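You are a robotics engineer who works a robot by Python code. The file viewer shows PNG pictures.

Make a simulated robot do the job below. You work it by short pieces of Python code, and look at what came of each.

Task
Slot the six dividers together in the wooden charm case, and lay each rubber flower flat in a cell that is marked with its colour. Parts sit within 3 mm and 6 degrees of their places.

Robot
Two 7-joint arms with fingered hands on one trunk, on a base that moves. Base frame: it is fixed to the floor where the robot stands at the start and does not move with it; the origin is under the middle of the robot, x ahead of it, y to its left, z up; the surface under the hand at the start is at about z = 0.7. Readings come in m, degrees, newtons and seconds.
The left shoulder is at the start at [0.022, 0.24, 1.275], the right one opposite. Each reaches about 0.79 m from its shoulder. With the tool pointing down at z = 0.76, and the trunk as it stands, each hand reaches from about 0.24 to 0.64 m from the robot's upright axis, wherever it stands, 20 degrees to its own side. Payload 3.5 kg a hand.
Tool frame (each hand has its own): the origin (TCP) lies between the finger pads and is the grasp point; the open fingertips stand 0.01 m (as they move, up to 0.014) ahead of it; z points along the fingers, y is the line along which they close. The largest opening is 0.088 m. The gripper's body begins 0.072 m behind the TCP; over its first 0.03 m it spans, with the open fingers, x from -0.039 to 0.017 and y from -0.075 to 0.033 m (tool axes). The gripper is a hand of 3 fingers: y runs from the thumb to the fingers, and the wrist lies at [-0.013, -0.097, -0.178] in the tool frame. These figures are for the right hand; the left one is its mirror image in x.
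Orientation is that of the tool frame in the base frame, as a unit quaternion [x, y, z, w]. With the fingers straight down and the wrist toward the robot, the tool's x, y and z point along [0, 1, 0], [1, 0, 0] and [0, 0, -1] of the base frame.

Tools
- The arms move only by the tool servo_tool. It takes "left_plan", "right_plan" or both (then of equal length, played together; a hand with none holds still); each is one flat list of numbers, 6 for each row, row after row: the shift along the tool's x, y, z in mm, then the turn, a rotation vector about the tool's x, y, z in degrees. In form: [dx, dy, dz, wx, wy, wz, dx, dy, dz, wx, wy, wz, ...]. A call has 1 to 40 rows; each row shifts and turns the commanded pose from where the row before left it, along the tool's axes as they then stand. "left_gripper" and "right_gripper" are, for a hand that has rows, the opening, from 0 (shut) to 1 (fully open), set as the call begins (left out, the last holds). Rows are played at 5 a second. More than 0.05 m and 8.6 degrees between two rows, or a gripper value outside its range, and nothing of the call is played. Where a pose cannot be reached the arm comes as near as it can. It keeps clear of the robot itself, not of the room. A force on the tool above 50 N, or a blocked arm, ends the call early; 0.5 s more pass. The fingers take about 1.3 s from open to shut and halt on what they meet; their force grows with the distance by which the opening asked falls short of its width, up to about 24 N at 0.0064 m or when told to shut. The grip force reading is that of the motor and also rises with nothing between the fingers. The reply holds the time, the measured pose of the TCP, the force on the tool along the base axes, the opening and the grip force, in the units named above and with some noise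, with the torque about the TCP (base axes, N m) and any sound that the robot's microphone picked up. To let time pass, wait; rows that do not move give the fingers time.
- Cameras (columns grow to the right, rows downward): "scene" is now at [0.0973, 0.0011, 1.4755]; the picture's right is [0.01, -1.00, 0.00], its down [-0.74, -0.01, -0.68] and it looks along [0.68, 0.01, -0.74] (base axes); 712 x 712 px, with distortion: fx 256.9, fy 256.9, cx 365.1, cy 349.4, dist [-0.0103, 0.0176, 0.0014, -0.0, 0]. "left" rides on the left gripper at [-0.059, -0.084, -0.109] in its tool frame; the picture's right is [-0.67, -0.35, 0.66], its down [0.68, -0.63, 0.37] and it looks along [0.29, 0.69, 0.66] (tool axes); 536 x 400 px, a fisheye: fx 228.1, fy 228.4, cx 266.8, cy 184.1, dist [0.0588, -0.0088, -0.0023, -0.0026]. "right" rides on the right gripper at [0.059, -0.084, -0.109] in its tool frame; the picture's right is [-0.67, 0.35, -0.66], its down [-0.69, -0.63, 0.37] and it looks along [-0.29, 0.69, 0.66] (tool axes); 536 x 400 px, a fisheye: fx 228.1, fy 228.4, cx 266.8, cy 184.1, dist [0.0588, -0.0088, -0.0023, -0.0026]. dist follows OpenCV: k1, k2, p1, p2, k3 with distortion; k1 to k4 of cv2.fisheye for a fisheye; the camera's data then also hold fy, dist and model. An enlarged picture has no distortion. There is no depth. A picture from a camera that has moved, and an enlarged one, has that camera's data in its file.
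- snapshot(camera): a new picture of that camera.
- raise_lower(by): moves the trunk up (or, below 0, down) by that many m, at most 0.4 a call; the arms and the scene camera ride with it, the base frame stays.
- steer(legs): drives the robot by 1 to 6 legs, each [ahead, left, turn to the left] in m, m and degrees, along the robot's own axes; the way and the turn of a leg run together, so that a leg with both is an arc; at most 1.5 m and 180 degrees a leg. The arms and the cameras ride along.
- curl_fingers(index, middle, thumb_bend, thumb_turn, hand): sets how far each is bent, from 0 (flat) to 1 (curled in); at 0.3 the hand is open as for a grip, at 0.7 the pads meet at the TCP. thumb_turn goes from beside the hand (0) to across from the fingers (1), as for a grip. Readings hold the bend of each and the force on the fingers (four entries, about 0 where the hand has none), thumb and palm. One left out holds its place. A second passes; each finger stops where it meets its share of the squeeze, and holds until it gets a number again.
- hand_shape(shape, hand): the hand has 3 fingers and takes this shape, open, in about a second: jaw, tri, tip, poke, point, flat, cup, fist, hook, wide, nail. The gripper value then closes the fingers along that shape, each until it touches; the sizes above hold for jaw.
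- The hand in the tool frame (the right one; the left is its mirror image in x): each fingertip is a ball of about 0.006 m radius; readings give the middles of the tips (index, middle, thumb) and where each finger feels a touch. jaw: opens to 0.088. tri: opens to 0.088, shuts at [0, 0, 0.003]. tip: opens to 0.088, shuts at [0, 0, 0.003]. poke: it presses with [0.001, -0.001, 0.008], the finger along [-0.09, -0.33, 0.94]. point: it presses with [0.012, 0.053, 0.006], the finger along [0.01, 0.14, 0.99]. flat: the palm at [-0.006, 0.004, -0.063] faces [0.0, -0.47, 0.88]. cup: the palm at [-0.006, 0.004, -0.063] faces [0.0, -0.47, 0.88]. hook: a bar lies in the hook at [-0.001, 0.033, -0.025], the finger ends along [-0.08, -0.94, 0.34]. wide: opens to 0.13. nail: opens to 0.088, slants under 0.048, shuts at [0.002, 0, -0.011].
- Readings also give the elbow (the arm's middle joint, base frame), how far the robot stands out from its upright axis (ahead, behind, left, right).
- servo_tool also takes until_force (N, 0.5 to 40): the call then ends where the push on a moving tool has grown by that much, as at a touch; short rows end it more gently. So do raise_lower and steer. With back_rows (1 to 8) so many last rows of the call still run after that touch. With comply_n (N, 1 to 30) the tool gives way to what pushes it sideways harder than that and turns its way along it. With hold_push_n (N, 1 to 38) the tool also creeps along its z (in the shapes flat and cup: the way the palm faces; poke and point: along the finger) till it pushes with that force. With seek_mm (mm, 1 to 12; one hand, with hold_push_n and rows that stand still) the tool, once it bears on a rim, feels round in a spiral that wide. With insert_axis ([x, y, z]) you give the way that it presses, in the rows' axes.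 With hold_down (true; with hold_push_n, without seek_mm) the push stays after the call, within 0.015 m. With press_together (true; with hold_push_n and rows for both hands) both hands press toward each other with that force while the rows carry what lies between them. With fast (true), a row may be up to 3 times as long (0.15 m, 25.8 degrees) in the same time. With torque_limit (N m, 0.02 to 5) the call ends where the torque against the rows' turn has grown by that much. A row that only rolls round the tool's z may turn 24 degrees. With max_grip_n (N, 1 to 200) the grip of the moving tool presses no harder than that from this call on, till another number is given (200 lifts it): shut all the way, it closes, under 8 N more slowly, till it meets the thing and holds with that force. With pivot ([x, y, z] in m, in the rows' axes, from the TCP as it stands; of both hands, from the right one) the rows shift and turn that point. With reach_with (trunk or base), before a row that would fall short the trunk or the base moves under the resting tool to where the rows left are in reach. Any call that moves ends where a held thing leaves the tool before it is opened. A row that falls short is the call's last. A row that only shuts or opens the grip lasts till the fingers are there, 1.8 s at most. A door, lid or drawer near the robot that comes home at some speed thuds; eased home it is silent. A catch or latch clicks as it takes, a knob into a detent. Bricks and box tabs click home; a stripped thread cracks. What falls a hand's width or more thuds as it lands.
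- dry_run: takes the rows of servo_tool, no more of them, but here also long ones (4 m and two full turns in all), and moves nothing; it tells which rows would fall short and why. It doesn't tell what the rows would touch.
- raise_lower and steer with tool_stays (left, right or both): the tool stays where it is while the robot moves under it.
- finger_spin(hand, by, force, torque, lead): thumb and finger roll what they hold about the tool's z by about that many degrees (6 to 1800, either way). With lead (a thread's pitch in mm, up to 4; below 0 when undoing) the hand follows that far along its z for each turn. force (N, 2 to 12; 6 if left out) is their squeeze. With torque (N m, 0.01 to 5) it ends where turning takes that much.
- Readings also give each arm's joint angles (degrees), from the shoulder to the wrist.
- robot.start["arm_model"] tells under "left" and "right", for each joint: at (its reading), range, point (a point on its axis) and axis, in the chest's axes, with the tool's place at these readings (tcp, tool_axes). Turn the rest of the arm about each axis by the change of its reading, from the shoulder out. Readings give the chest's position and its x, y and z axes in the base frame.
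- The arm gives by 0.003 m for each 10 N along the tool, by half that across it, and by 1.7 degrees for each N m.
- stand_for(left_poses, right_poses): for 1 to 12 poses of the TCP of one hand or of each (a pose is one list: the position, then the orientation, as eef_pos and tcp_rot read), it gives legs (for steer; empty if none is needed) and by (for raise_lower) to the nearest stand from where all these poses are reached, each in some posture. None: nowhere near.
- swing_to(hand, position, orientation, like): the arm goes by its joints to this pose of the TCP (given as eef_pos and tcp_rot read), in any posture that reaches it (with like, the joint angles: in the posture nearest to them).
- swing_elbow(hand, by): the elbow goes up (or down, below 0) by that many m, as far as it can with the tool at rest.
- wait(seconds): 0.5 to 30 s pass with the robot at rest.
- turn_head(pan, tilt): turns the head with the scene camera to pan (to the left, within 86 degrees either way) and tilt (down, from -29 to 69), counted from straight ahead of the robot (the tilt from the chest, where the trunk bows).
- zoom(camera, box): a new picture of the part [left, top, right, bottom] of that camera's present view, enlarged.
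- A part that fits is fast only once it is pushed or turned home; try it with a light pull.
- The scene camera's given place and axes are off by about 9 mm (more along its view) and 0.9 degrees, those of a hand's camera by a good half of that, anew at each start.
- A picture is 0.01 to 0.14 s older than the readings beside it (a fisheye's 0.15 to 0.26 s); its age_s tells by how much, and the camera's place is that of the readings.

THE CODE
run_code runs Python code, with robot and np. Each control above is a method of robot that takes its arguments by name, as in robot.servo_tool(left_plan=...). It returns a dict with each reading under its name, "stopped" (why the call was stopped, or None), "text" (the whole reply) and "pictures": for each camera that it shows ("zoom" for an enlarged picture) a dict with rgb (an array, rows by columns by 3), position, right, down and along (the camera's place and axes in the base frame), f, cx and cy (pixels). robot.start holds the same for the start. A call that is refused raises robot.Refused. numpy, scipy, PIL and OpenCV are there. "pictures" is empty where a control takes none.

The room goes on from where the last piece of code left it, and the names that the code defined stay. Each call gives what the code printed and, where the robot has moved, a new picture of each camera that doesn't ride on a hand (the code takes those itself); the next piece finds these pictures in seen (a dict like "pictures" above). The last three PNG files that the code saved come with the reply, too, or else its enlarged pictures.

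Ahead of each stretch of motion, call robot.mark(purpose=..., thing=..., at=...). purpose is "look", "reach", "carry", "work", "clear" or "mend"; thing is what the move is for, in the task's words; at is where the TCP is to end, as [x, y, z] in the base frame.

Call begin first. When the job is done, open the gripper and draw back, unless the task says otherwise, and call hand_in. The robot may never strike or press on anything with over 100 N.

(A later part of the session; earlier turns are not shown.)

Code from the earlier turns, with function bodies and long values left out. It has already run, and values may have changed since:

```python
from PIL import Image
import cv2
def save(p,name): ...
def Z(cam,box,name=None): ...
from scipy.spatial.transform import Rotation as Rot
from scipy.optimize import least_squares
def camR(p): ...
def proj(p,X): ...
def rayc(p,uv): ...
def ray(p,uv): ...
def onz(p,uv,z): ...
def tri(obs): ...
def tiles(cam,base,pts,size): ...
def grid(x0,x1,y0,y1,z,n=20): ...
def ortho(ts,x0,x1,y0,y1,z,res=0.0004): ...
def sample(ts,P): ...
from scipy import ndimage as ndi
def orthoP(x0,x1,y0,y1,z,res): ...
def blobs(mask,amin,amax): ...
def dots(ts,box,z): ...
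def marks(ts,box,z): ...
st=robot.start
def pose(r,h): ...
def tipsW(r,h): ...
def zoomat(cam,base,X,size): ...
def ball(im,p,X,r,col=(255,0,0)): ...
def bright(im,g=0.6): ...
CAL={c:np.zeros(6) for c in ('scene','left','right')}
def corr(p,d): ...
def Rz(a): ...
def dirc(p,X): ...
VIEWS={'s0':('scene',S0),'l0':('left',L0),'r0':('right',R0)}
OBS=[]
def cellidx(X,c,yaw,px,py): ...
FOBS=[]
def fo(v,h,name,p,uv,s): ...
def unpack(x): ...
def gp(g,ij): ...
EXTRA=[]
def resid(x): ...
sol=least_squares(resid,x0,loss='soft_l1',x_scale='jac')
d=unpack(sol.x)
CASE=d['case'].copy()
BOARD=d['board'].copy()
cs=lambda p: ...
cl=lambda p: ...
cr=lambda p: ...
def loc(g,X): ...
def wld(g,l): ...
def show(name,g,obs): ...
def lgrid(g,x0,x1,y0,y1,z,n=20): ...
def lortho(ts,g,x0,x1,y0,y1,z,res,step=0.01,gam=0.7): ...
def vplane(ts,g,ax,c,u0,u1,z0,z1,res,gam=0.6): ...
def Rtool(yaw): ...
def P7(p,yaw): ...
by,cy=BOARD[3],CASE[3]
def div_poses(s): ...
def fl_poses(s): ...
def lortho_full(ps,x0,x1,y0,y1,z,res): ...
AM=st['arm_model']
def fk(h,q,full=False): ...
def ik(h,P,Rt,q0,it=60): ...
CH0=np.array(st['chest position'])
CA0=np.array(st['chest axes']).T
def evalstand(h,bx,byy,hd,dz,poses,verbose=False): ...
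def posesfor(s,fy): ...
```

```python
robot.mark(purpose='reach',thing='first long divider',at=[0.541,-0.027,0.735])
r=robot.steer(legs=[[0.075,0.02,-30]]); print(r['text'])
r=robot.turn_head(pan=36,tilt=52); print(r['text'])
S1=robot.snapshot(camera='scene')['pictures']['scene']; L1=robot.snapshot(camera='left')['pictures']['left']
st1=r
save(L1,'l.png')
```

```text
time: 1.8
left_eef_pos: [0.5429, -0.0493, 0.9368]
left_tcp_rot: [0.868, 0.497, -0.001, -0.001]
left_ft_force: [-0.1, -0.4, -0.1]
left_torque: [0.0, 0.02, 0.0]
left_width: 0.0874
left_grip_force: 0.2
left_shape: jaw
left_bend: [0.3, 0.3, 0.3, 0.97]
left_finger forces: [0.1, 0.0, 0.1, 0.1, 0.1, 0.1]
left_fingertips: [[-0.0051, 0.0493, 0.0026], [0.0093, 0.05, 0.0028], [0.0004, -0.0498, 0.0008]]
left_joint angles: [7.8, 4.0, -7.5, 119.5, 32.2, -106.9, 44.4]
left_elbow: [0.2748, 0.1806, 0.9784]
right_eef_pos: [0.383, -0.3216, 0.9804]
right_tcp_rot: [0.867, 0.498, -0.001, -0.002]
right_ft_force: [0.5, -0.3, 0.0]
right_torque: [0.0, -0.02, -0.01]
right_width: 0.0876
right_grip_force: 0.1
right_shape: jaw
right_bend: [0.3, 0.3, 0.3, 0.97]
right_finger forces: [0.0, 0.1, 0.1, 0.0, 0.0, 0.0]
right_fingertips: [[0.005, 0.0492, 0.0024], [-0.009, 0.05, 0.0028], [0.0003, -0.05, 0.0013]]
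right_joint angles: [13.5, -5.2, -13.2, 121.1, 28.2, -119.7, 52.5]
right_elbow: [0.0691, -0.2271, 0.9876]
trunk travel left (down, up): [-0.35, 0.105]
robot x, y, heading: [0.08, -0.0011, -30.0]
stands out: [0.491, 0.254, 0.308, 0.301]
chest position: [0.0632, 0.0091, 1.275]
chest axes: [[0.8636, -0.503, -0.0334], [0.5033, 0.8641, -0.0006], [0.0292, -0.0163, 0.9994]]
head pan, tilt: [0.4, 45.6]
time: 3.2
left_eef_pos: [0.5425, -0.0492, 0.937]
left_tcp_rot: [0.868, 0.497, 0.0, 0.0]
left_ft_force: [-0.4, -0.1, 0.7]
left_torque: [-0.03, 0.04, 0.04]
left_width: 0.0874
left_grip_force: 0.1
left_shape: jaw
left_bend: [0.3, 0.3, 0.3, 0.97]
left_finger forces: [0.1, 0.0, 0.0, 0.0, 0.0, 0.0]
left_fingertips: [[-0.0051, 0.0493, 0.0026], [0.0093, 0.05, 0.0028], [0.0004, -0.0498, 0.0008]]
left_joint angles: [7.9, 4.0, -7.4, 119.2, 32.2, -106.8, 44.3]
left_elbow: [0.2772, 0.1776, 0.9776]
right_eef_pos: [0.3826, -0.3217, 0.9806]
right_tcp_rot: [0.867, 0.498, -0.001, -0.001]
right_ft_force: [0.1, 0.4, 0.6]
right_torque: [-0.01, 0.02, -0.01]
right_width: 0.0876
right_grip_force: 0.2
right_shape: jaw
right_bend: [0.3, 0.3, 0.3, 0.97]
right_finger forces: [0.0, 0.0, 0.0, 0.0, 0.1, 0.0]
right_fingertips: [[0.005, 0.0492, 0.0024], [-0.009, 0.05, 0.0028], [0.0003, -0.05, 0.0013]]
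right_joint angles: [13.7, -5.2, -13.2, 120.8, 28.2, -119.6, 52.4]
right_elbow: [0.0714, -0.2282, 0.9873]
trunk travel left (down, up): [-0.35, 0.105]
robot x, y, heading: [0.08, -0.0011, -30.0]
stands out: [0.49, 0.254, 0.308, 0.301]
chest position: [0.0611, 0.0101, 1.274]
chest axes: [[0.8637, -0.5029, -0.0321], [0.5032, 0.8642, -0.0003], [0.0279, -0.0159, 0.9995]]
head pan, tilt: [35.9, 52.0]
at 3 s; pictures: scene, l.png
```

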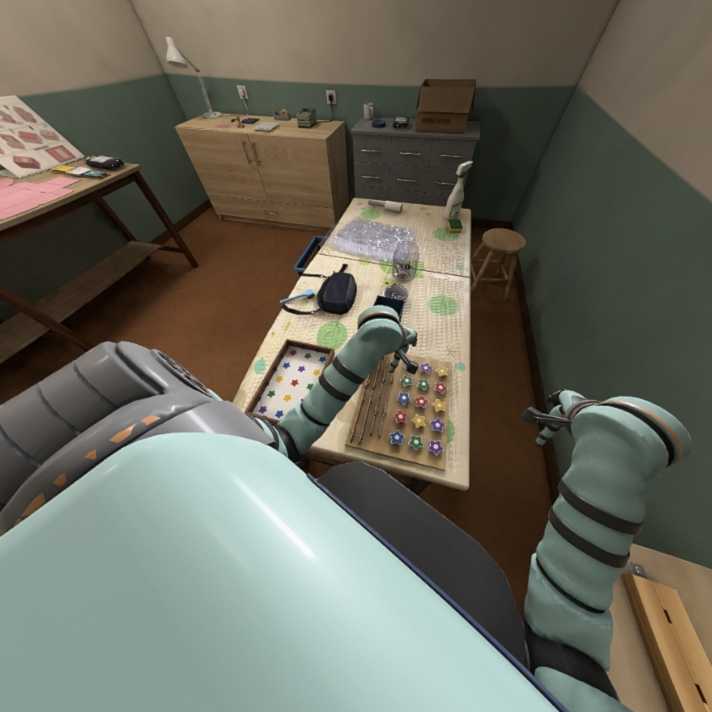

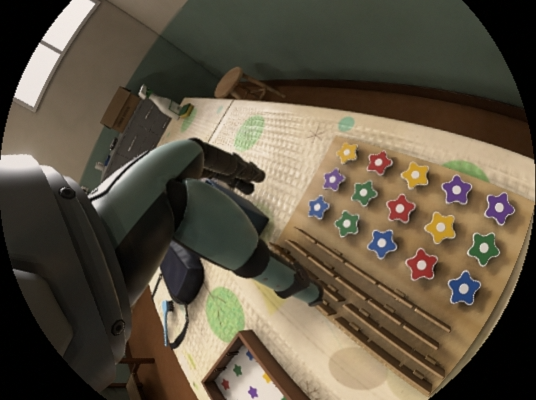

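```python
def grab(cam,pts,size=None):
    base=robot.snapshot(camera=cam)['pictures'][cam]
    cb=corr(base,CAL[cam]); uv=proj(cb,pts); H,W=base['rgb'].shape[:2]
    c=dirc(cb,pts)
    ok=(uv[:,0]>0)&(uv[:,0]<W)&(uv[:,1]>0)&(uv[:,1]<H)&(c[:,2]>0.42)
    if size is None: size=100 if cam=='scene' else 70
    ts=tiles(cam,cb,pts[ok],size) if ok.sum() else []
    return base,ts
GALL=np.vstack([lgrid(CASE,-.15,.15,-.09,.09,.715,30),lgrid(BOARD,-.16,.16,-.08,.08,.723,30)])
def detect(ts,cam,base,dots_on=True,marks_on=True):
    tc=[corr(t,CAL[cam]) for t in ts]; cb=corr(base,CAL[cam]); out=[]
    res=0.0003
    if dots_on:
      for i in range(-2,3):
        for j in range(-1,2):
            X=gp(BOARD,(i,j)); hw=0.02
            im=ortho(tc,X[0]-hw,X[0]+hw,X[1]-hw,X[1]+hw,X[2],res)
            mn=im.min(2).astype(float); n=len(mn)//2
            core=np.percentile(mn[n-35:n+35,n-35:n+35],90)
            if core<110: continue
            m=ndi.binary_opening(mn>core*0.78,iterations=3)
            for r,c,a,rr,cc in blobs(m,900,1500):
                ev=np.linalg.eigvalsh(np.cov(rr,cc))
                if ev[0]/ev[1]>0.85 and a/(4*np.pi*np.sqrt(ev.prod()))>0.98 and np.hypot(r-n,c-n)<35:
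                    out.append(('dot',(i,j),np.array([X[0]+hw-r*res,X[1]+hw-c*res,X[2]])))
    if marks_on:
      for i in range(-2,3):
        for j in range(-1,2):
            X=gp(CASE,(i,j)); hw=0.024
            im=ortho(tc,X[0]-hw,X[0]+hw,X[1]-hw,X[1]+hw,X[2],res); n=len(im)//2
            s=cv2.GaussianBlur(im,(0,0),1).astype(float); ch=s/np.maximum(s.sum(2,keepdims=True),1)
            c0=np.median(ch[n-10:n+10,n-10:n+10].reshape(-1,3),0)
            if np.linalg.norm(c0-[.35,.333,.317])<0.05: continue
            v0=np.median(s[n-10:n+10,n-10:n+10].reshape(-1,3),0); k=np.argmin(v0)
            bg=np.percentile(s[...,k],75)
            m=ndi.binary_opening(s[...,k]<(v0[k]+bg)/2,iterations=2)
            for r,c,a,rr,cc in blobs(m,3300,5600):
                ev=np.linalg.eigvalsh(np.cov(rr,cc))
                if ev[0]/ev[1]>0.92 and np.hypot(r-n,c-n)<35:
                    out.append(('mark',(i,j),np.array([X[0]+hw-r*res,X[1]+hw-c*res,X[2]])))
    return [(k,ij,X,dirc(cb,X)[0]) for k,ij,X in out]
OLD={'s0','l0','r0'}
STORE={}
def addview(name,cam,pts=None,**kw):
    base,ts=grab(cam,GALL if pts is None else pts); STORE[name]=(cam,base,ts)
    det=detect(ts,cam,base,**kw)
    if det:
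        VIEWS[name]=(cam,base)
        for k,ij,X,u in det: OBS.append((name,k,ij,u,0.0005))
        for kk in('dot','mark'):
            e=np.array([X-gp(CASE if k=='mark' else BOARD,ij) for k,ij,X,u in det if k==kk])
            if len(e): print(name,kk,len(e),'mean off mm',e.mean(0)[:2]*1000,'sd',e.std(0)[:2]*1000)
    else: print(name,'nothing')
def unpack(x):
    d={'scene':x[0:6],'left':x[6:12],'right':x[12:18],'case':x[18:24],'board':x[24:30],'nail':x[30:33],'screw':x[33:36],'hub':x[36:39],'odo':x[39:42]}
    for i,v in enumerate(VIEWS): d[v]=x[42+6*i:48+6*i]
    return d
def resid(x):
    d=unpack(x); r=[]; C={v:corr(p,d[c]+d[v]) for v,(c,p) in VIEWS.items()}
    CR={v:camR(C[v]) for v in C}; Ro=Rz(d['odo'][2]); to=np.r_[d['odo'][:2],0]
    Rg={'mark':Rz(d['case'][3]),'dot':Rz(d['board'][3])}
    def e(v,X,u,s):
        c=(X-C[v]['position'])@CR[v]; return (c/np.linalg.norm(c)-u)/s
    for v,k,ij,u,s in OBS:
        g=d['case' if k=='mark' else 'board']; X=g[:3]+Rg[k]@np.array([ij[0]*g[4],ij[1]*g[5],0])
        if v in OLD: X=Ro@X+to
        r.append(e(v,X,u,s))
    for v,h,name,u,s in FOBS:
        p,R=pose(st,h)
        if name in('index','middle'): t=np.array(st[h+'_fingertips'][0 if name=='index' else 1])
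        else: t=d[name]*([1,1,1] if h=='right' else [-1,1,1])
        r.append(e(v,p+R@t,u,s))
    r.append(d['scene']/np.array([.004,.004,.007,.009,.009,.009]))
    for h in('left','right'): r.append(d[h]/np.array([.0025,.0025,.004,.005,.005,.005]))
    r.append(d['odo']/np.array([.004,.004,.4]))
    for v in VIEWS: r.append(d[v]/np.array([.0003]*3+[.0012]*3))
    for f in EXTRA: r.append(f(d))
    return np.concatenate(r)
XS=np.r_[sol.x[:39],0,0,0,sol.x[39:]]
def solve():
    global XS,CASE,BOARD,d
    x0=np.r_[XS,np.zeros(42+6*len(VIEWS)-len(XS))]
    s=least_squares(resid,x0,loss='soft_l1',x_scale='jac'); XS=s.x; d=unpack(s.x)
    sd=unpack(np.sqrt(np.diag(np.linalg.inv(s.jac.T@s.jac))))
    for k in ('scene','left','case','board','odo'): print(k,d[k],' +-',sd[k])
    for v in VIEWS: print('  ',v,d[v][:3]*1000,np.degrees(d[v][3:]))
    r=resid(s.x); rr=np.linalg.norm(r[:3*len(OBS)].reshape(-1,3),axis=1); print('res',np.median(rr),rr.max())
    CASE=d['case'].copy();BOARD=d['board'].copy()
    for c in CAL: CAL[c]=d[c].copy()
addview('s1','scene'); addview('l1','left'); solve()
```

```text
s1 dot 14 mean off mm [-0.0452  0.3509] sd [0.0616 0.0638]
s1 mark 11 mean off mm [-0.1199  0.2943] sd [0.0901 0.1822]
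l1 dot 15 mean off mm [-0.6113 -1.8663] sd [0.2695 0.169 ]
l1 mark 5 mean off mm [-0.3636 -0.767 ] sd [0.1208 0.3868]
scene [ 0.0027  0.0029  0.0013  0.0004  0.0072 -0.0019]  +- [0.001  0.0012 0.0017 0.0015 0.0017 0.0014]
left [-0.0034  0.0012 -0.0014 -0.0014  0.0045  0.0003]  +- [0.0005 0.0005 0.0022 0.0015 0.0015 0.0013]
case [ 0.5633  0.2869  0.7064 -9.5953  0.0569  0.0569]  +- [0.0026 0.0022 0.0036 0.1076 0.0004 0.0004]
board [ 0.5265 -0.1314  0.7214 -8.4667  0.0639  0.0549]  +- [0.0022 0.0009 0.0035 0.0969 0.0004 0.0004]
odo [ 0.0004  0.0011 -0.0145]  +- [0.0007 0.0009 0.0748]
   s0 [-0.061   0.0264  0.0646] [ 0.0095 -0.03    0.0035]
   l0 [-0.1989 -0.1846 -0.2697] [-0.0249  0.0391 -0.0048]
   r0 [-0.0115 -0.0327  0.0183] [-0.0046  0.0153 -0.006 ]
   s1 [ 0.0745 -0.0131 -0.0621] [-0.0091  0.0379 -0.0055]
   l1 [0.1538 0.2106 0.2525] [ 0.0198 -0.0243  0.0058]
res 0.2290788273951164 1.3323818149161404
at 3 s; pictures: 178_zoom.png, 179_zoom.png, 180_zoom.png
```

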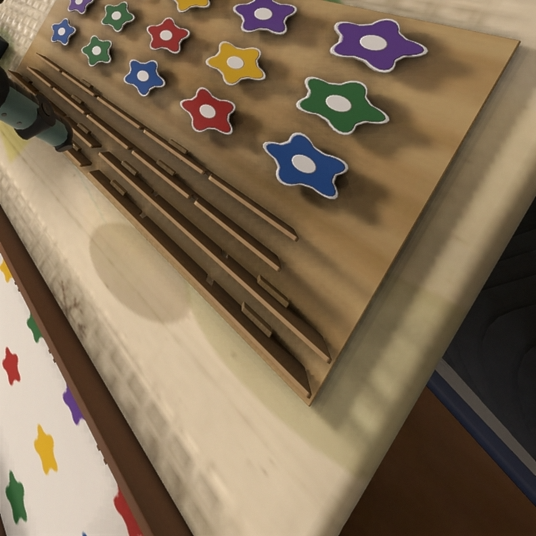

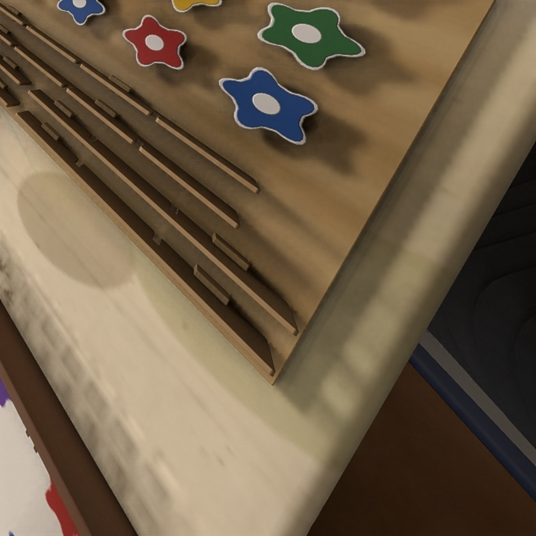

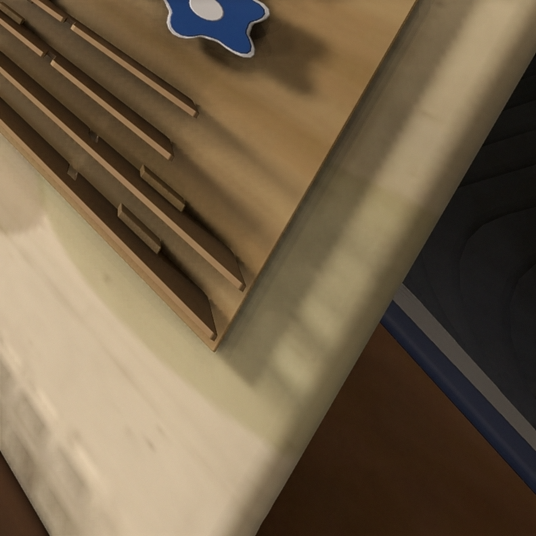

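```python
def brief(r,h='left'):
    p,R=pose(r,h); yaw=np.degrees(np.arctan2(R[1,1],R[0,1])); tilt=Rot.from_matrix(R@Rtool(yaw).T).as_rotvec(degrees=True)
    print('t',r['time'],'stopped',r['stopped'],'pos',p,'yaw %.2f'%yaw,'tilt',np.round(tilt[:2],2),'F',r[h+'_ft_force'],'T',r[h+'_torque'],'w',r[h+'_width'],'g',r[h+'_grip_force'],'ff',r[h+'_finger forces'])
r=robot.raise_lower(by=-0.14); print(r['text']); LAST=r
addview('s2','scene'); addview('l2','left',size=90); solve()
save(STORE['l2'][1],'l.png')
```

```text
time: 5.5
left_eef_pos: [0.5419, -0.0492, 0.7983]
left_tcp_rot: [0.867, 0.499, 0.0, -0.002]
left_ft_force: [0.2, 0.0, -0.6]
left_torque: [0.01, -0.02, -0.01]
left_width: 0.0874
left_grip_force: 0.0
left_shape: jaw
left_bend: [0.3, 0.3, 0.3, 0.97]
left_finger forces: [0.0, 0.0, 0.0, 0.0, 0.1, 0.0]
left_fingertips: [[-0.0051, 0.0493, 0.0026], [0.0093, 0.05, 0.0028], [0.0004, -0.0498, 0.0008]]
left_joint angles: [11.0, 13.4, -12.3, 128.4, 37.8, -111.8, 56.7]
left_elbow: [0.3139, 0.2089, 0.8328]
right_eef_pos: [0.3822, -0.3214, 0.8417]
right_tcp_rot: [0.867, 0.499, -0.002, 0.0]
right_ft_force: [0.2, 0.2, -0.3]
right_torque: [-0.05, 0.02, -0.02]
right_width: 0.0876
right_grip_force: 0.0
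right_shape: jaw
right_bend: [0.3, 0.3, 0.3, 0.97]
right_finger forces: [0.1, 0.1, 0.0, 0.0, 0.0, 0.1]
right_fingertips: [[0.005, 0.0492, 0.0024], [-0.009, 0.05, 0.0028], [0.0003, -0.05, 0.0013]]
right_joint angles: [22.2, 13.4, -23.9, 130.2, 45.5, -131.2, 79.7]
right_elbow: [0.0715, -0.3294, 0.8431]
trunk travel left (down, up): [-0.21, 0.245]
robot x, y, heading: [0.08, -0.0011, -30.0]
stands out: [0.49, 0.254, 0.363, 0.356]
chest position: [0.095, -0.0097, 1.1319]
chest axes: [[0.8531, -0.4968, -0.1595], [0.5032, 0.8642, -0.0002], [0.138, -0.0801, 0.9872]]
head pan, tilt: [35.9, 52.0]
s2 dot 13 mean off mm [0.0464 1.1121] sd [0.2833 0.0662]
s2 mark 9 mean off mm [-0.2566  1.5339] sd [0.1854 0.0689]
Traceback (most recent call last):
  File "code21", line 6, in <module>
    addview('s2','scene'); addview('l2','left',size=90); solve()
                           ~~~~~~~^^^^^^^^^^^^^^^^^^^^^
  File "code20", line 47, in addview
    det=detect(ts,cam,base,**kw)
TypeError: detect() got an unexpected keyword argument 'size'
at 5 s; pictures: scene, 213_zoom.png, 214_zoom.png, 215_zoom.png
```

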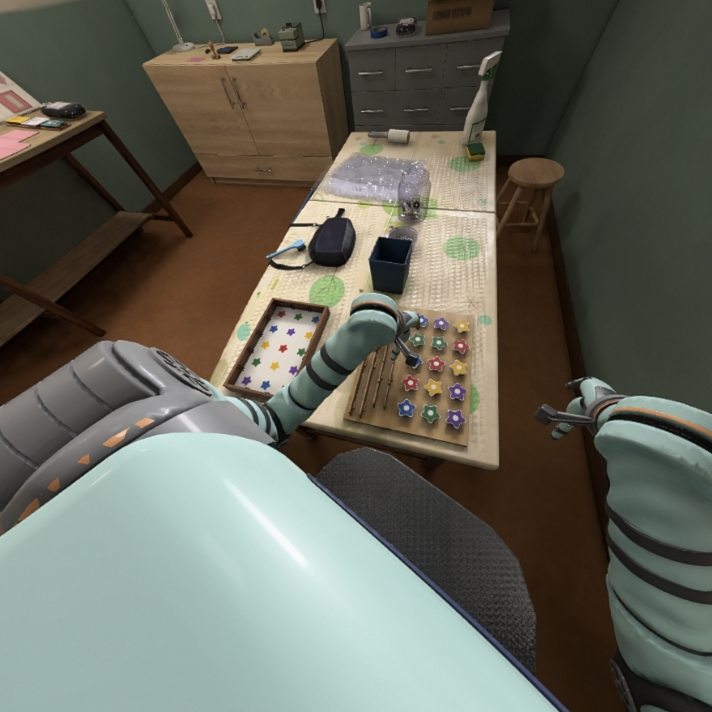

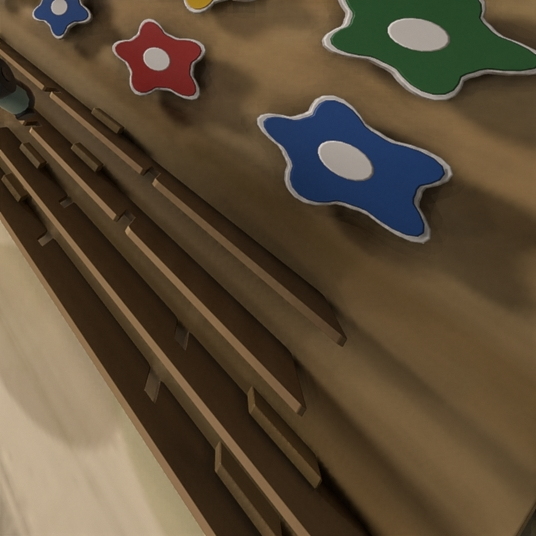

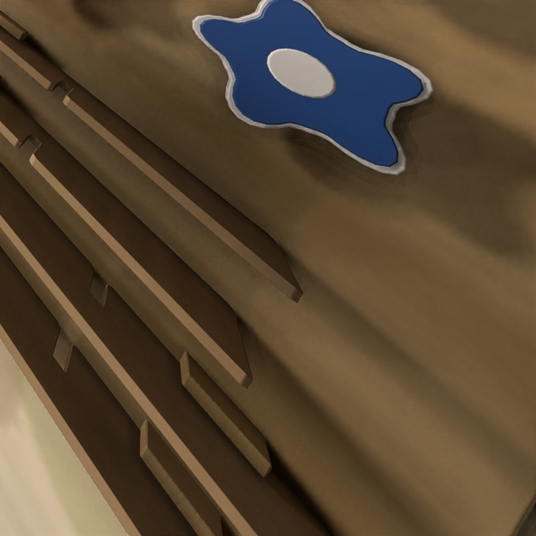

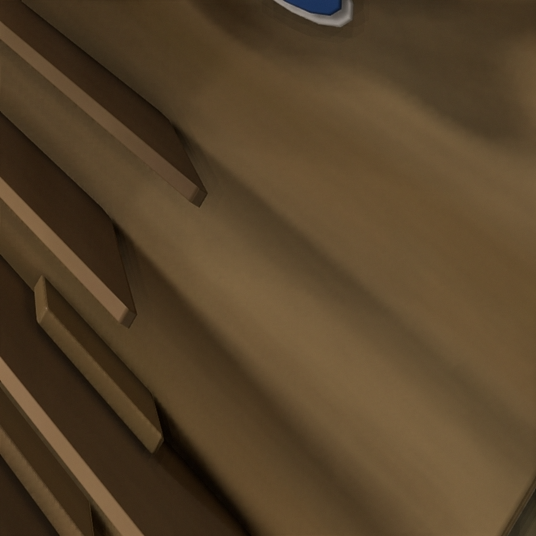

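```python
addview('l2','left'); solve()
save(STORE['l2'][1],'l.png')
```

```text
l2 dot 14 mean off mm [0.3791 1.523 ] sd [0.2428 0.1168]
l2 mark 3 mean off mm [0.2802 2.7177] sd [0.2129 0.5056]
scene [ 0.0034  0.0027  0.0018 -0.0005  0.0059 -0.0018]  +- [0.0009 0.0009 0.001  0.0013 0.0014 0.0013]
left [-0.0035  0.001  -0.0024 -0.002   0.005   0.0003]  +- [0.0005 0.0005 0.0014 0.0013 0.0013 0.0012]
case [ 0.5619  0.2876  0.7076 -9.5666  0.0568  0.0569]  +- [0.0014 0.0009 0.0015 0.0979 0.0001 0.0002]
board [ 0.5254 -0.1299  0.7226 -8.4031  0.0637  0.0548]  +- [0.0011 0.0006 0.0015 0.0882 0.0002 0.0001]
odo [ 0.0006  0.0004 -0.0361]  +- [0.0005 0.0007 0.0653]
   s0 [-0.0945  0.047   0.0328] [ 0.0212 -0.0079 -0.0006]
   l0 [-0.1676 -0.2008 -0.1685] [-0.0359  0.0015  0.0018]
   r0 [-0.0106 -0.0325  0.0176] [-0.0035  0.0151 -0.0061]
   s1 [ 0.0069  0.0016 -0.118 ] [-0.0108 -0.0044 -0.0109]
   l1 [0.0739 1.2826 0.2491] [-0.0049 -0.0614 -0.0026]
   s2 [ 0.1033 -0.0358  0.0834] [-0.0103  0.0179  0.0097]
   l2 [ 0.0459 -0.1205 -0.0573] [0.0342 0.0968 0.0018]
res 0.23972195695580045 1.4205205739679458
at 5 s; pictures: l.png
```

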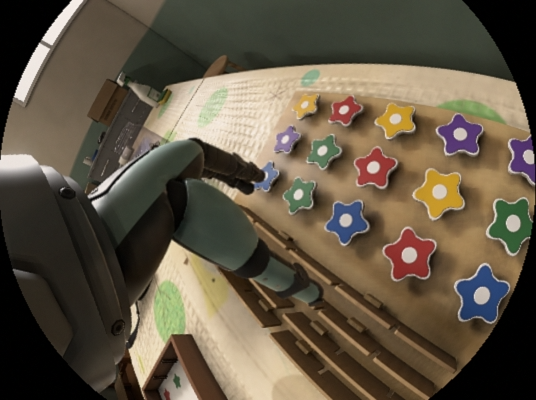

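```python
from scipy.spatial.transform import Slerp
def cur(): return pose(LAST,'left')
def yawof(R): return np.degrees(np.arctan2(R[1,1],R[0,1]))
def rows_from(p0,R0,poses):
    out=[];p,R=p0,R0
    for q,Q in poses:
        out+=list(R.T@(q-p)*1000)+list(Rot.from_matrix(R.T@Q).as_rotvec(degrees=True)); p,R=q,Q
    return [float(v) for v in out]
def path(p0,R0,wps,v=0.04,w=8.0,blend=0.02,ease=True,nmin=1):
    # wps: list of (pos, R); rounded corners, eased speed
    P=[np.array(p0,float)]+[np.array(a,float) for a,b in wps]; Rs=[R0]+[b for a,b in wps]
    dur=[max(np.linalg.norm(P[i+1]-P[i])/v,np.degrees(Rot.from_matrix(Rs[i].T@Rs[i+1]).magnitude())/w,1e-3) for i in range(len(P)-1)]
    T=np.r_[0,np.cumsum(dur)]; sl=Slerp(T,Rot.from_matrix(Rs)); P=np.array(P)
    lin=lambda t:np.stack([np.interp(t,T,P[:,k]) for k in range(3)],-1)
    def pos(t):
        for i in range(1,len(T)-1):
            b=min(blend/v,dur[i-1]/2,dur[i]/2)
            if abs(t-T[i])<b:
                u=(t-T[i]+b)/(2*b); return (1-u)**2*lin(T[i]-b)+2*u*(1-u)*P[i]+u*u*lin(T[i]+b)
        return lin(t)
    n=max(int(np.ceil(T[-1]+(1.0 if ease and T[-1]>1 else 0))),nmin)
    wgt=np.ones(n)
    if ease and n>=3: wgt[0]=0.55; wgt[-1]=0.45
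    ts=np.minimum(np.cumsum(wgt)/wgt.sum()*T[-1],T[-1])
    return [(pos(t),sl([t]).as_matrix()[0]) for t in ts]
def play(poses,grip=None,still=0,quiet=False,**kw):
    global LAST
    p0,R0=cur(); rows=rows_from(p0,R0,poses)+[0.]*6*still
    if grip is not None: kw['left_gripper']=float(grip)
    r=robot.servo_tool(left_plan=rows,**kw); LAST=r
    if not quiet:
        brief(r)
        if poses: print('   err mm',(np.array(r['left_eef_pos'])-poses[-1][0])*1000,'rot',Rot.from_matrix(cur()[1]@poses[-1][1].T).as_rotvec(degrees=True))
    extra=[l for l in r['text'].split('\n') if not any(l.startswith(k) for k in('time','left_','right_','trunk travel','robot x','stands out','chest','head pan'))]
    if extra: print('   NOTE',extra)
    return r
def go(wps,grip=None,still=0,v=0.04,w=8.0,blend=0.02,nmin=1,**kw):
    p0,R0=cur(); return play(path(p0,R0,wps,v,w,blend,nmin=nmin),grip,still,**kw)
def dry(wps,**kw):
    p0,R0=cur(); print(robot.dry_run(left_plan=rows_from(p0,R0,path(p0,R0,wps,**kw)))['text'])
by,cy=BOARD[3],CASE[3]
wp=[(wld(BOARD,[0,.1045,.765]),Rtool(by-90))]
dry(wp)
robot.mark(purpose='reach',thing='first long divider',at=list(map(float,wld(BOARD,[0,.1045,.732]))))
r=go(wp,grip=0.18,still=1); print(r['left_fingertips'],r['left_joint angles'],r['left_elbow'])
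addview('l3','left'); addview('s3','scene'); solve()
save(STORE['l3'][1],'l.png')
p=zoomat('left',corr(STORE['l3'][1],CAL['left']),cur()[0]+[0,0,.01],140); save(p,'l2.png')
p=zoomat('scene',corr(STORE['s3'][1],CAL['scene']),cur()[0]+[0,0,.01],90); save(p,'s.png')
```

```text
every row is in reach
left fingertips at the last pose, as now bent (base frame): [[0.528, -0.075, 0.763], [0.541, -0.078, 0.762], [0.547, 0.022, 0.764]]
t 8.8 stopped None pos [ 0.54   -0.0259  0.7631] yaw -98.38 tilt [-0.23  0.02] F [-0.4, -0.5, -0.2] T [0.02, -0.01, -0.02] w 0.0142 g 0.1 ff [0.0, 0.0, 0.0, 0.0, 0.0, 0.0]
   err mm [-0.7141  0.6246 -1.9   ] rot [-0.2286  0.0168  0.0277]
   NOTE ["left joints allow a turn about the tool's z of: [230.0, -110.0]"]
[[-0.0054, 0.0138, 0.0031], [0.0088, 0.0133, 0.0041], [-0.0001, -0.0155, 0.0026]] [15.1, 38.6, -11.7, 111.9, 90.9, -90.8, -13.4] [0.4016, 0.2962, 0.8935]
l3 dot 9 mean off mm [ 2.5052 -0.0097] sd [0.4025 0.2499]
s3 dot 15 mean off mm [ 0.4184 -0.0003] sd [0.1281 0.0861]
s3 mark 1 mean off mm [ 0.6274 -0.4798] sd [0. 0.]
scene [ 0.0039  0.0025  0.0021 -0.0003  0.0066 -0.001 ]  +- [0.0009 0.0008 0.001  0.0013 0.0014 0.0013]
left [-0.0027  0.0003 -0.001  -0.0015  0.0049  0.0014]  +- [0.0006 0.0004 0.0007 0.0013 0.0011 0.0011]
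case [ 0.5636  0.2869  0.7061 -9.6184  0.0569  0.057 ]  +- [0.0007 0.0008 0.0011 0.0967 0.0001 0.0002]
board [ 0.5267 -0.1314  0.721  -8.4669  0.0638  0.0549]  +- [0.0005 0.0006 0.001  0.0861 0.0001 0.0001]
odo [0.0007 0.0012 0.008 ]  +- [0.0006 0.0007 0.0668]
   s0 [-0.2353  0.0411  0.0998] [ 0.023  -0.0693 -0.0116]
   l0 [-0.715   0.1077 -0.2131] [-0.0683 -0.0087 -0.0284]
   r0 [-0.0111 -0.0328  0.0191] [-0.0039  0.0151 -0.005 ]
   s1 [ 0.0388 -0.0078 -0.0939] [-0.005   0.0084 -0.0066]
   l1 [0.0197 0.8682 0.3987] [ 0.0039 -0.0698 -0.0026]
   s2 [ 0.1776 -0.0696  0.232 ] [-0.      0.0365  0.017 ]
   l2 [ 0.0142 -0.3956  0.3075] [ 0.0452  0.1009 -0.0058]
   l3 [ 0.3119 -0.1597 -0.9557] [0.0021 0.0125 0.0473]
   s3 [ 0.0096  0.0474 -0.2349] [-0.0175  0.0139  0.0005]
res 0.2442093944836476 1.462381475151302
at 9 s; pictures: scene, l.png, l2.png, s.png
```

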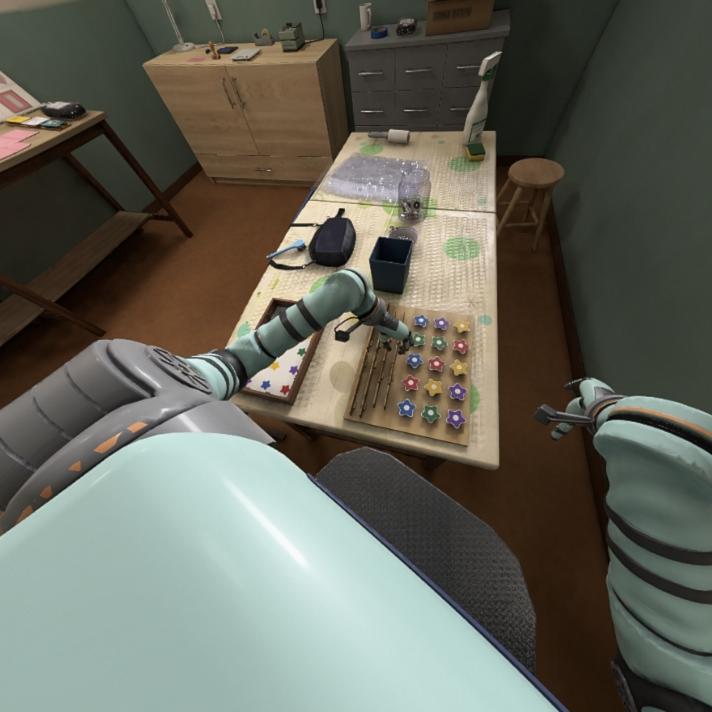

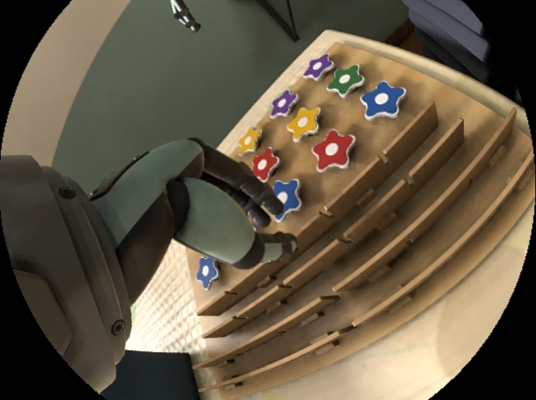

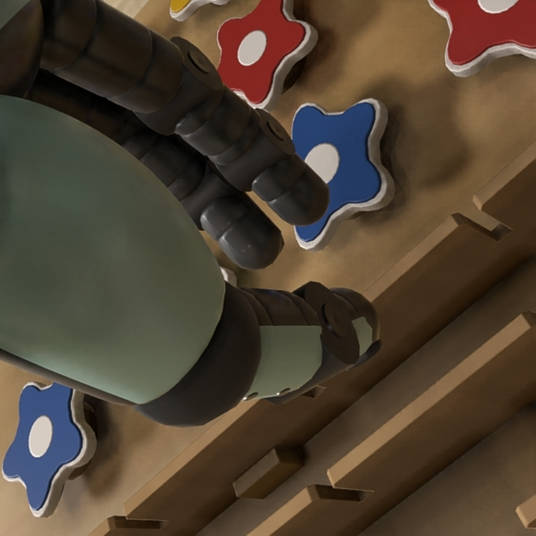

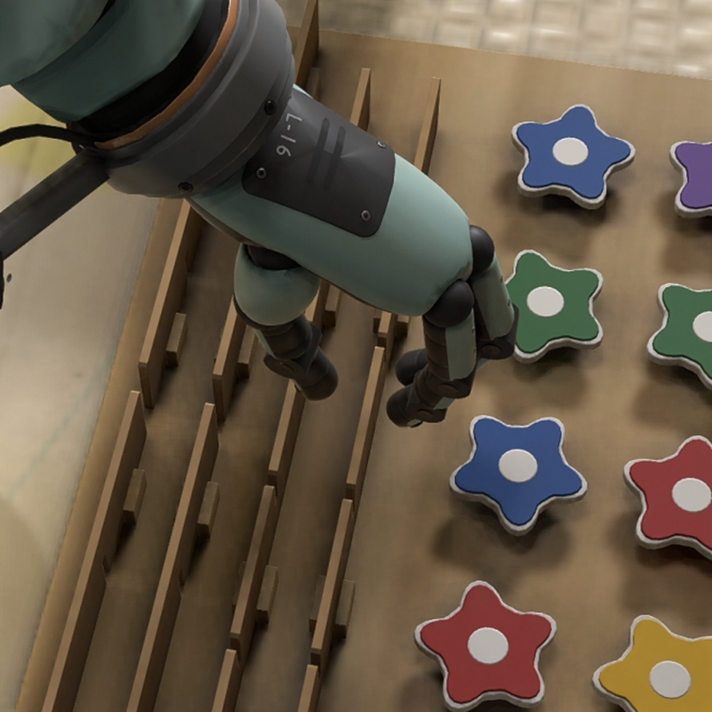

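```python
def toolplane(ts,p,R,x,y0,y1,z0,z1,res,gam=0.55):
    ys=np.arange(y0,y1,res); zs=np.arange(z0,z1,res); Y,Zz=np.meshgrid(ys,zs)
    P=np.stack([np.full_like(Y,x),Y,Zz],-1)@R.T+p
    im=bright(sample(ts,P),gam)
    for z in np.arange(np.ceil(z0/.01),z1/.01)*.01:
        r=int(round((z-z0)/res)); cv2.line(im,(0,r),(im.shape[1],r),(255,0,0),1); cv2.putText(im,'%d'%round(z*1000),(4,r-2),0,0.4,(255,255,0),1)
    for y in np.arange(np.ceil(y0/.01),y1/.01)*.01:
        k=int(round((y-y0)/res)); cv2.line(im,(k,0),(k,im.shape[0]),(255,0,0),1); cv2.putText(im,'%d'%round(y*1000),(k+2,14),0,0.4,(255,255,0),1)
    return im
def vc(name,t=None):
    cam,base,ts=STORE[name]; dd=CAL[cam]+(d[name] if name in d else 0)
    return corr(t,dd) if t is not None else [corr(x,dd) for x in ts]
p,R=cur()
hs=zoomat('scene',vc('s3',STORE['s3'][1]),p+[0,0,.02],60); hl=zoomat('left',vc('l3',STORE['l3'][1]),p+[0,0,.01],150)
im=[toolplane([vc('s3',hs)],p,R,0,-.055,.06,-.07,.03,.0002),toolplane([vc('l3',hl)]+vc('l3'),p,R,-.007,-.055,.06,-.07,.03,.0002)]
Image.fromarray(np.hstack(im)).save('o1.png')
ims=[lortho(T,BOARD,-.18,.18,.09,.19,0.7365,0.0003) for T in (vc('s3'),vc('l3'),vc('l2'),vc('l1'))]
Image.fromarray(np.hstack(ims)).save('o2.png')
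```

```text
at 9 s; pictures: o1.png, o2.png
```

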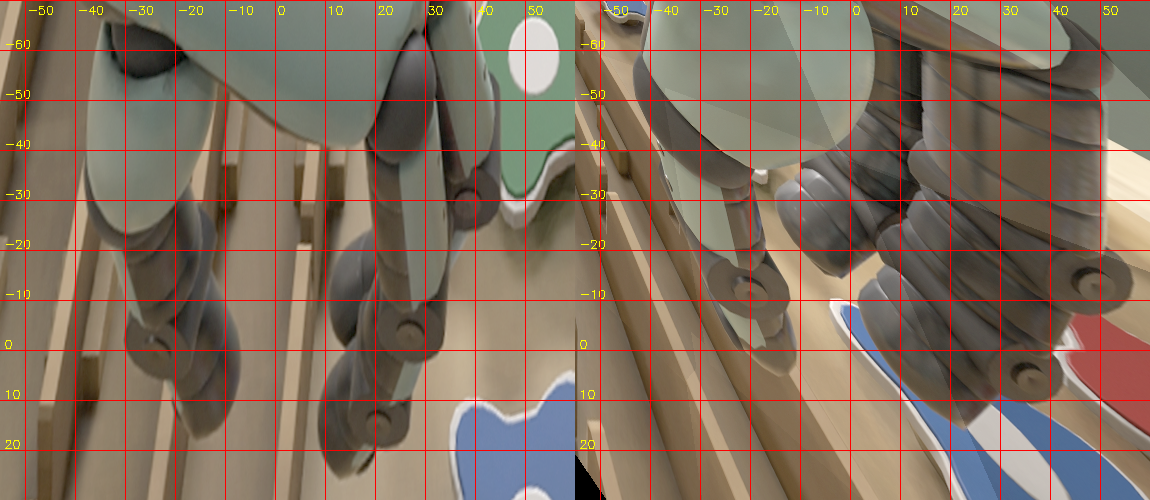

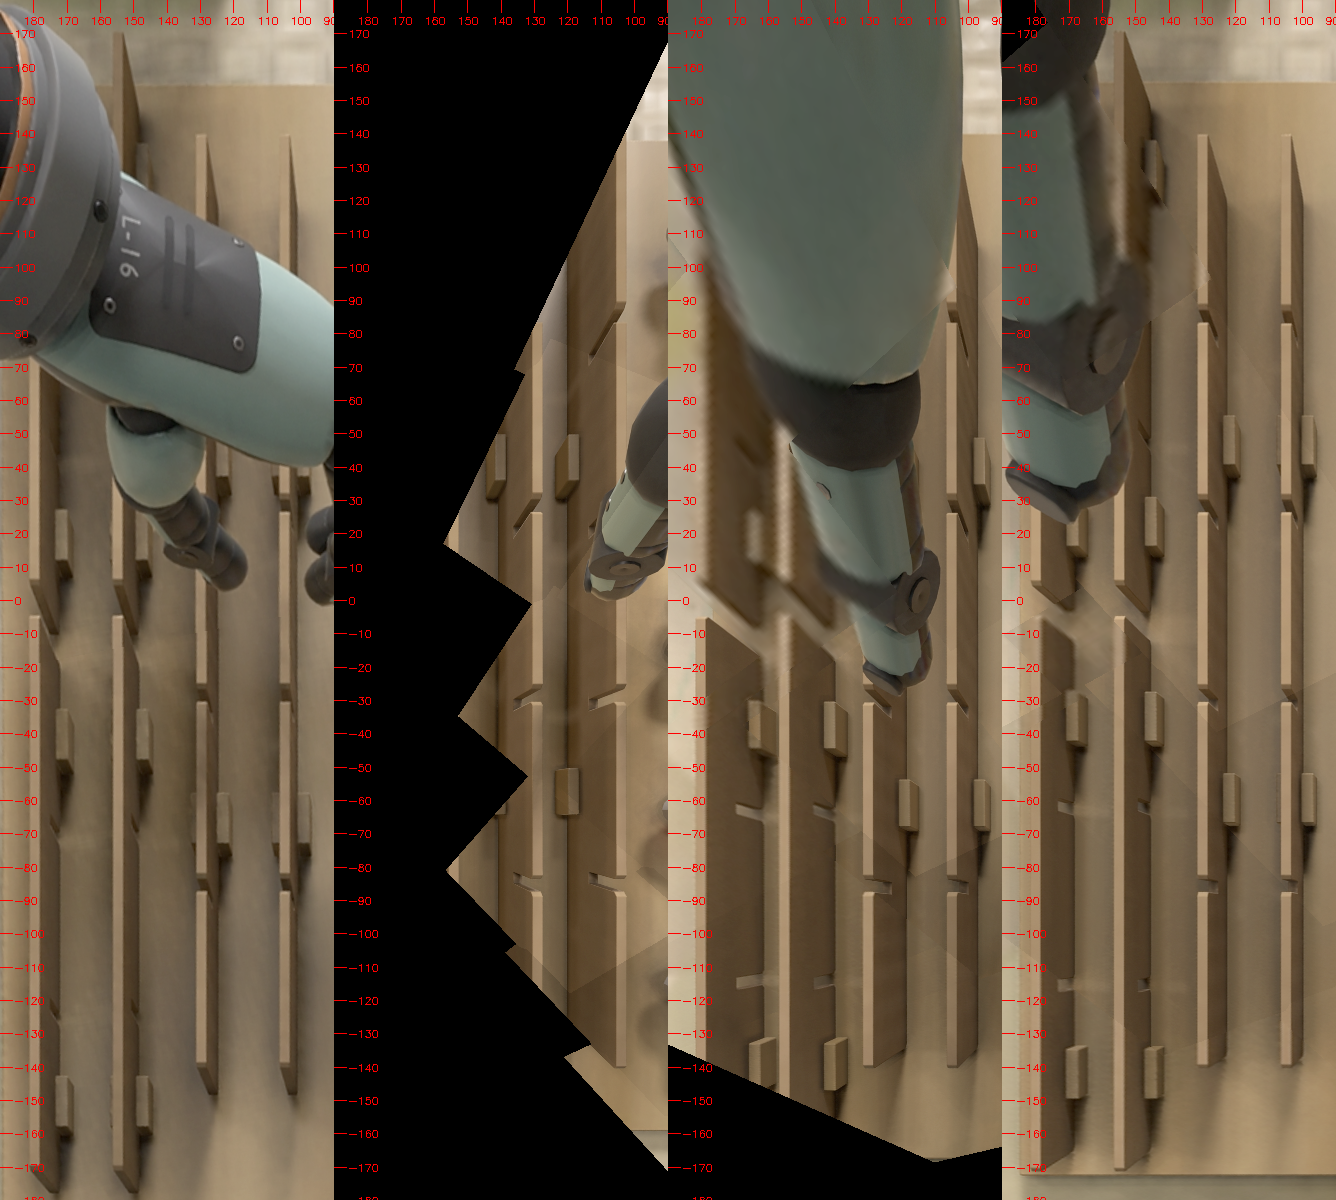

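```python
by,cy=BOARD[3],CASE[3]
ZT=0.7365
r=go([(wld(BOARD,[0,.1040,ZT-.003]),Rtool(by-90))],grip=0.115,v=0.01,until_force=3,still=1)
print(r['left_fingertips'],loc(BOARD,cur()[0]))
def look(name,X=None,sl=150,ss=60):
    X=cur()[0] if X is None else X
    out=[]
    for cam,s in (('left',sl),('scene',ss)):
        b=robot.snapshot(camera=cam)['pictures'][cam]; p=zoomat(cam,corr(b,CAL[cam]),X,s); STORE[name+cam]=(cam,b,[p])
        out.append(cv2.resize(bright(p['rgb'],0.7),(712,712)))
    Image.fromarray(np.hstack(out)).save(name+'.png')
look('g')
```

```text
t 10.4 stopped None pos [ 0.5418 -0.0296  0.7362] yaw -98.38 tilt [-0.23  0.02] F [-0.5, 0.9, 0.2] T [0.0, 0.01, 0.01] w 0.0089 g 0.0 ff [0.1, 0.1, 0.1, 0.1, 0.1, 0.1]
   err mm [-0.1981 -1.0944  2.7   ] rot [-0.2286  0.0169  0.0915]
   NOTE ["left joints allow a turn about the tool's z of: [230.0, -100.0]"]
[[-0.0054, 0.0111, 0.0036], [0.0093, 0.0111, 0.0042], [0.0, -0.0112, 0.0031]] [-0.      0.1029  0.7362]
at 10 s; pictures: scene, g.png
```

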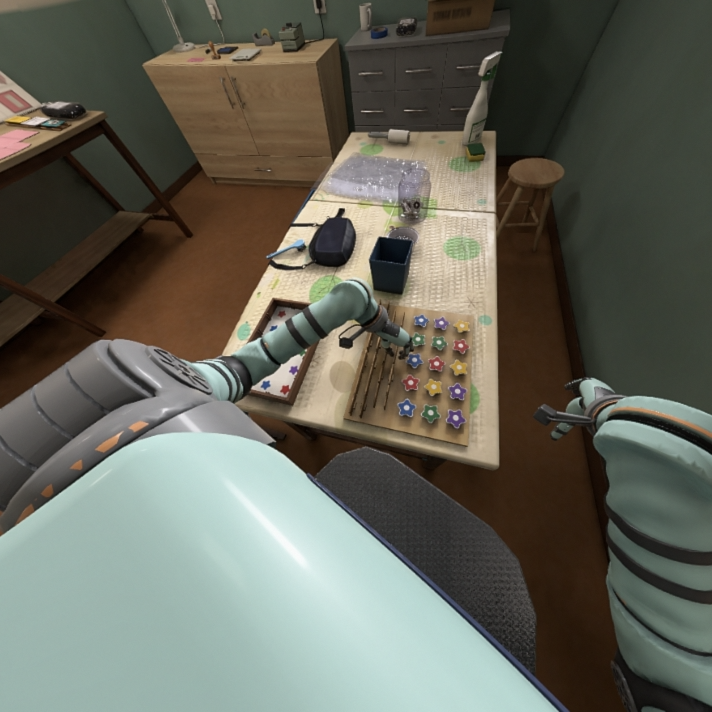

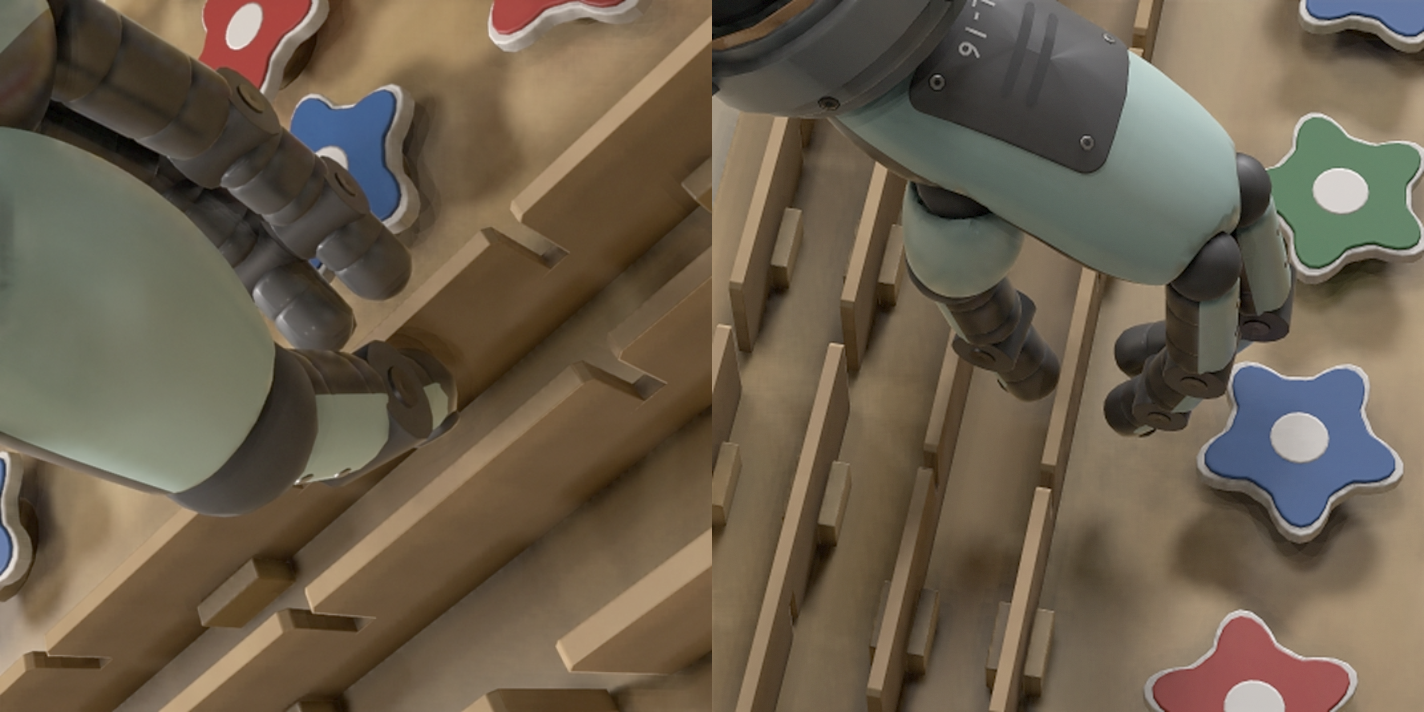

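```python
CMD=[cur()[0].copy(),cur()[1].copy()]
LOG=[]
def play(poses,grip=None,still=0,quiet=False,**kw):
    global LAST
    rows=rows_from(CMD[0],CMD[1],poses)+[0.]*6*still
    if grip is not None: kw['left_gripper']=float(grip)
    r=robot.servo_tool(left_plan=rows,**kw); LAST=r
    if poses: CMD[0],CMD[1]=np.array(poses[-1][0]),poses[-1][1]
    LOG.append((CMD[0].copy(),CMD[1].copy(),r))
    if not quiet:
        brief(r); print('   err mm',np.round((cur()[0]-CMD[0])*1000,1),'rot',np.round(Rot.from_matrix(cur()[1]@CMD[1].T).as_rotvec(degrees=True),2))
    if r['stopped']: CMD[0],CMD[1]=cur()
    extra=[l for l in r['text'].split('\n') if not any(l.startswith(k) for k in('time','left_','right_','trunk travel','robot x','stands out','chest','head pan','left joints allow'))]
    if extra: print('   NOTE',extra)
    return r
def go(wps,grip=None,still=0,v=0.04,w=8.0,blend=0.02,nmin=1,**kw):
    return play(path(CMD[0],CMD[1],wps,v,w,blend,nmin=nmin),grip,still,**kw)
def dry(wps,**kw):
    print(robot.dry_run(left_plan=rows_from(CMD[0],CMD[1],path(CMD[0],CMD[1],wps,**kw)))['text'])
r=go([(wld(BOARD,[0,.1045,ZT-.003]),Rtool(by-90))],v=0.01,still=1)
print(loc(BOARD,cur()[0]))
r=play([],grip=0.0,still=3); print(r['left_fingertips'],loc(BOARD,cur()[0])); print([ (k,v) for k,v in r.items() if 'touch' in k])
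look('g')
```

```text
t 10.8 stopped None pos [ 0.5422 -0.0285  0.7324] yaw -98.83 tilt [0.36 0.2 ] F [0.5, 0.9, -1.0] T [0.02, 0.0, -0.04] w 0.0089 g 0.0 ff [0.0, 0.1, 0.0, 0.1, 0.0, 0.0]
   err mm [ 0.1 -0.5 -1.1] rot [ 0.36  0.2  -0.37]
[0.0002 0.104  0.7324]
t 12.0 stopped None pos [ 0.5419 -0.0287  0.732 ] yaw -98.83 tilt [0.35 0.09] F [-0.5, -0.8, -0.3] T [-0.06, -0.01, 0.01] w 0.0001 g 23.8 ff [14.1, 9.6, 0.0, 0.1, 22.7, 0.0]
   err mm [-0.2 -0.7 -1.5] rot [ 0.35  0.09 -0.37]
[[-0.0053, 0.0039, 0.0032], [0.0064, 0.0055, 0.0027], [-0.0011, -0.0046, 0.0022]] [-0.0001  0.1038  0.732 ]
[('left_touch', [[-0.0052, 0.0006, 0.0029], [0.005, 0.0008, 0.0033], [-0.001, -0.0017, 0.0024]])]
at 12 s; pictures: scene, g.png
```

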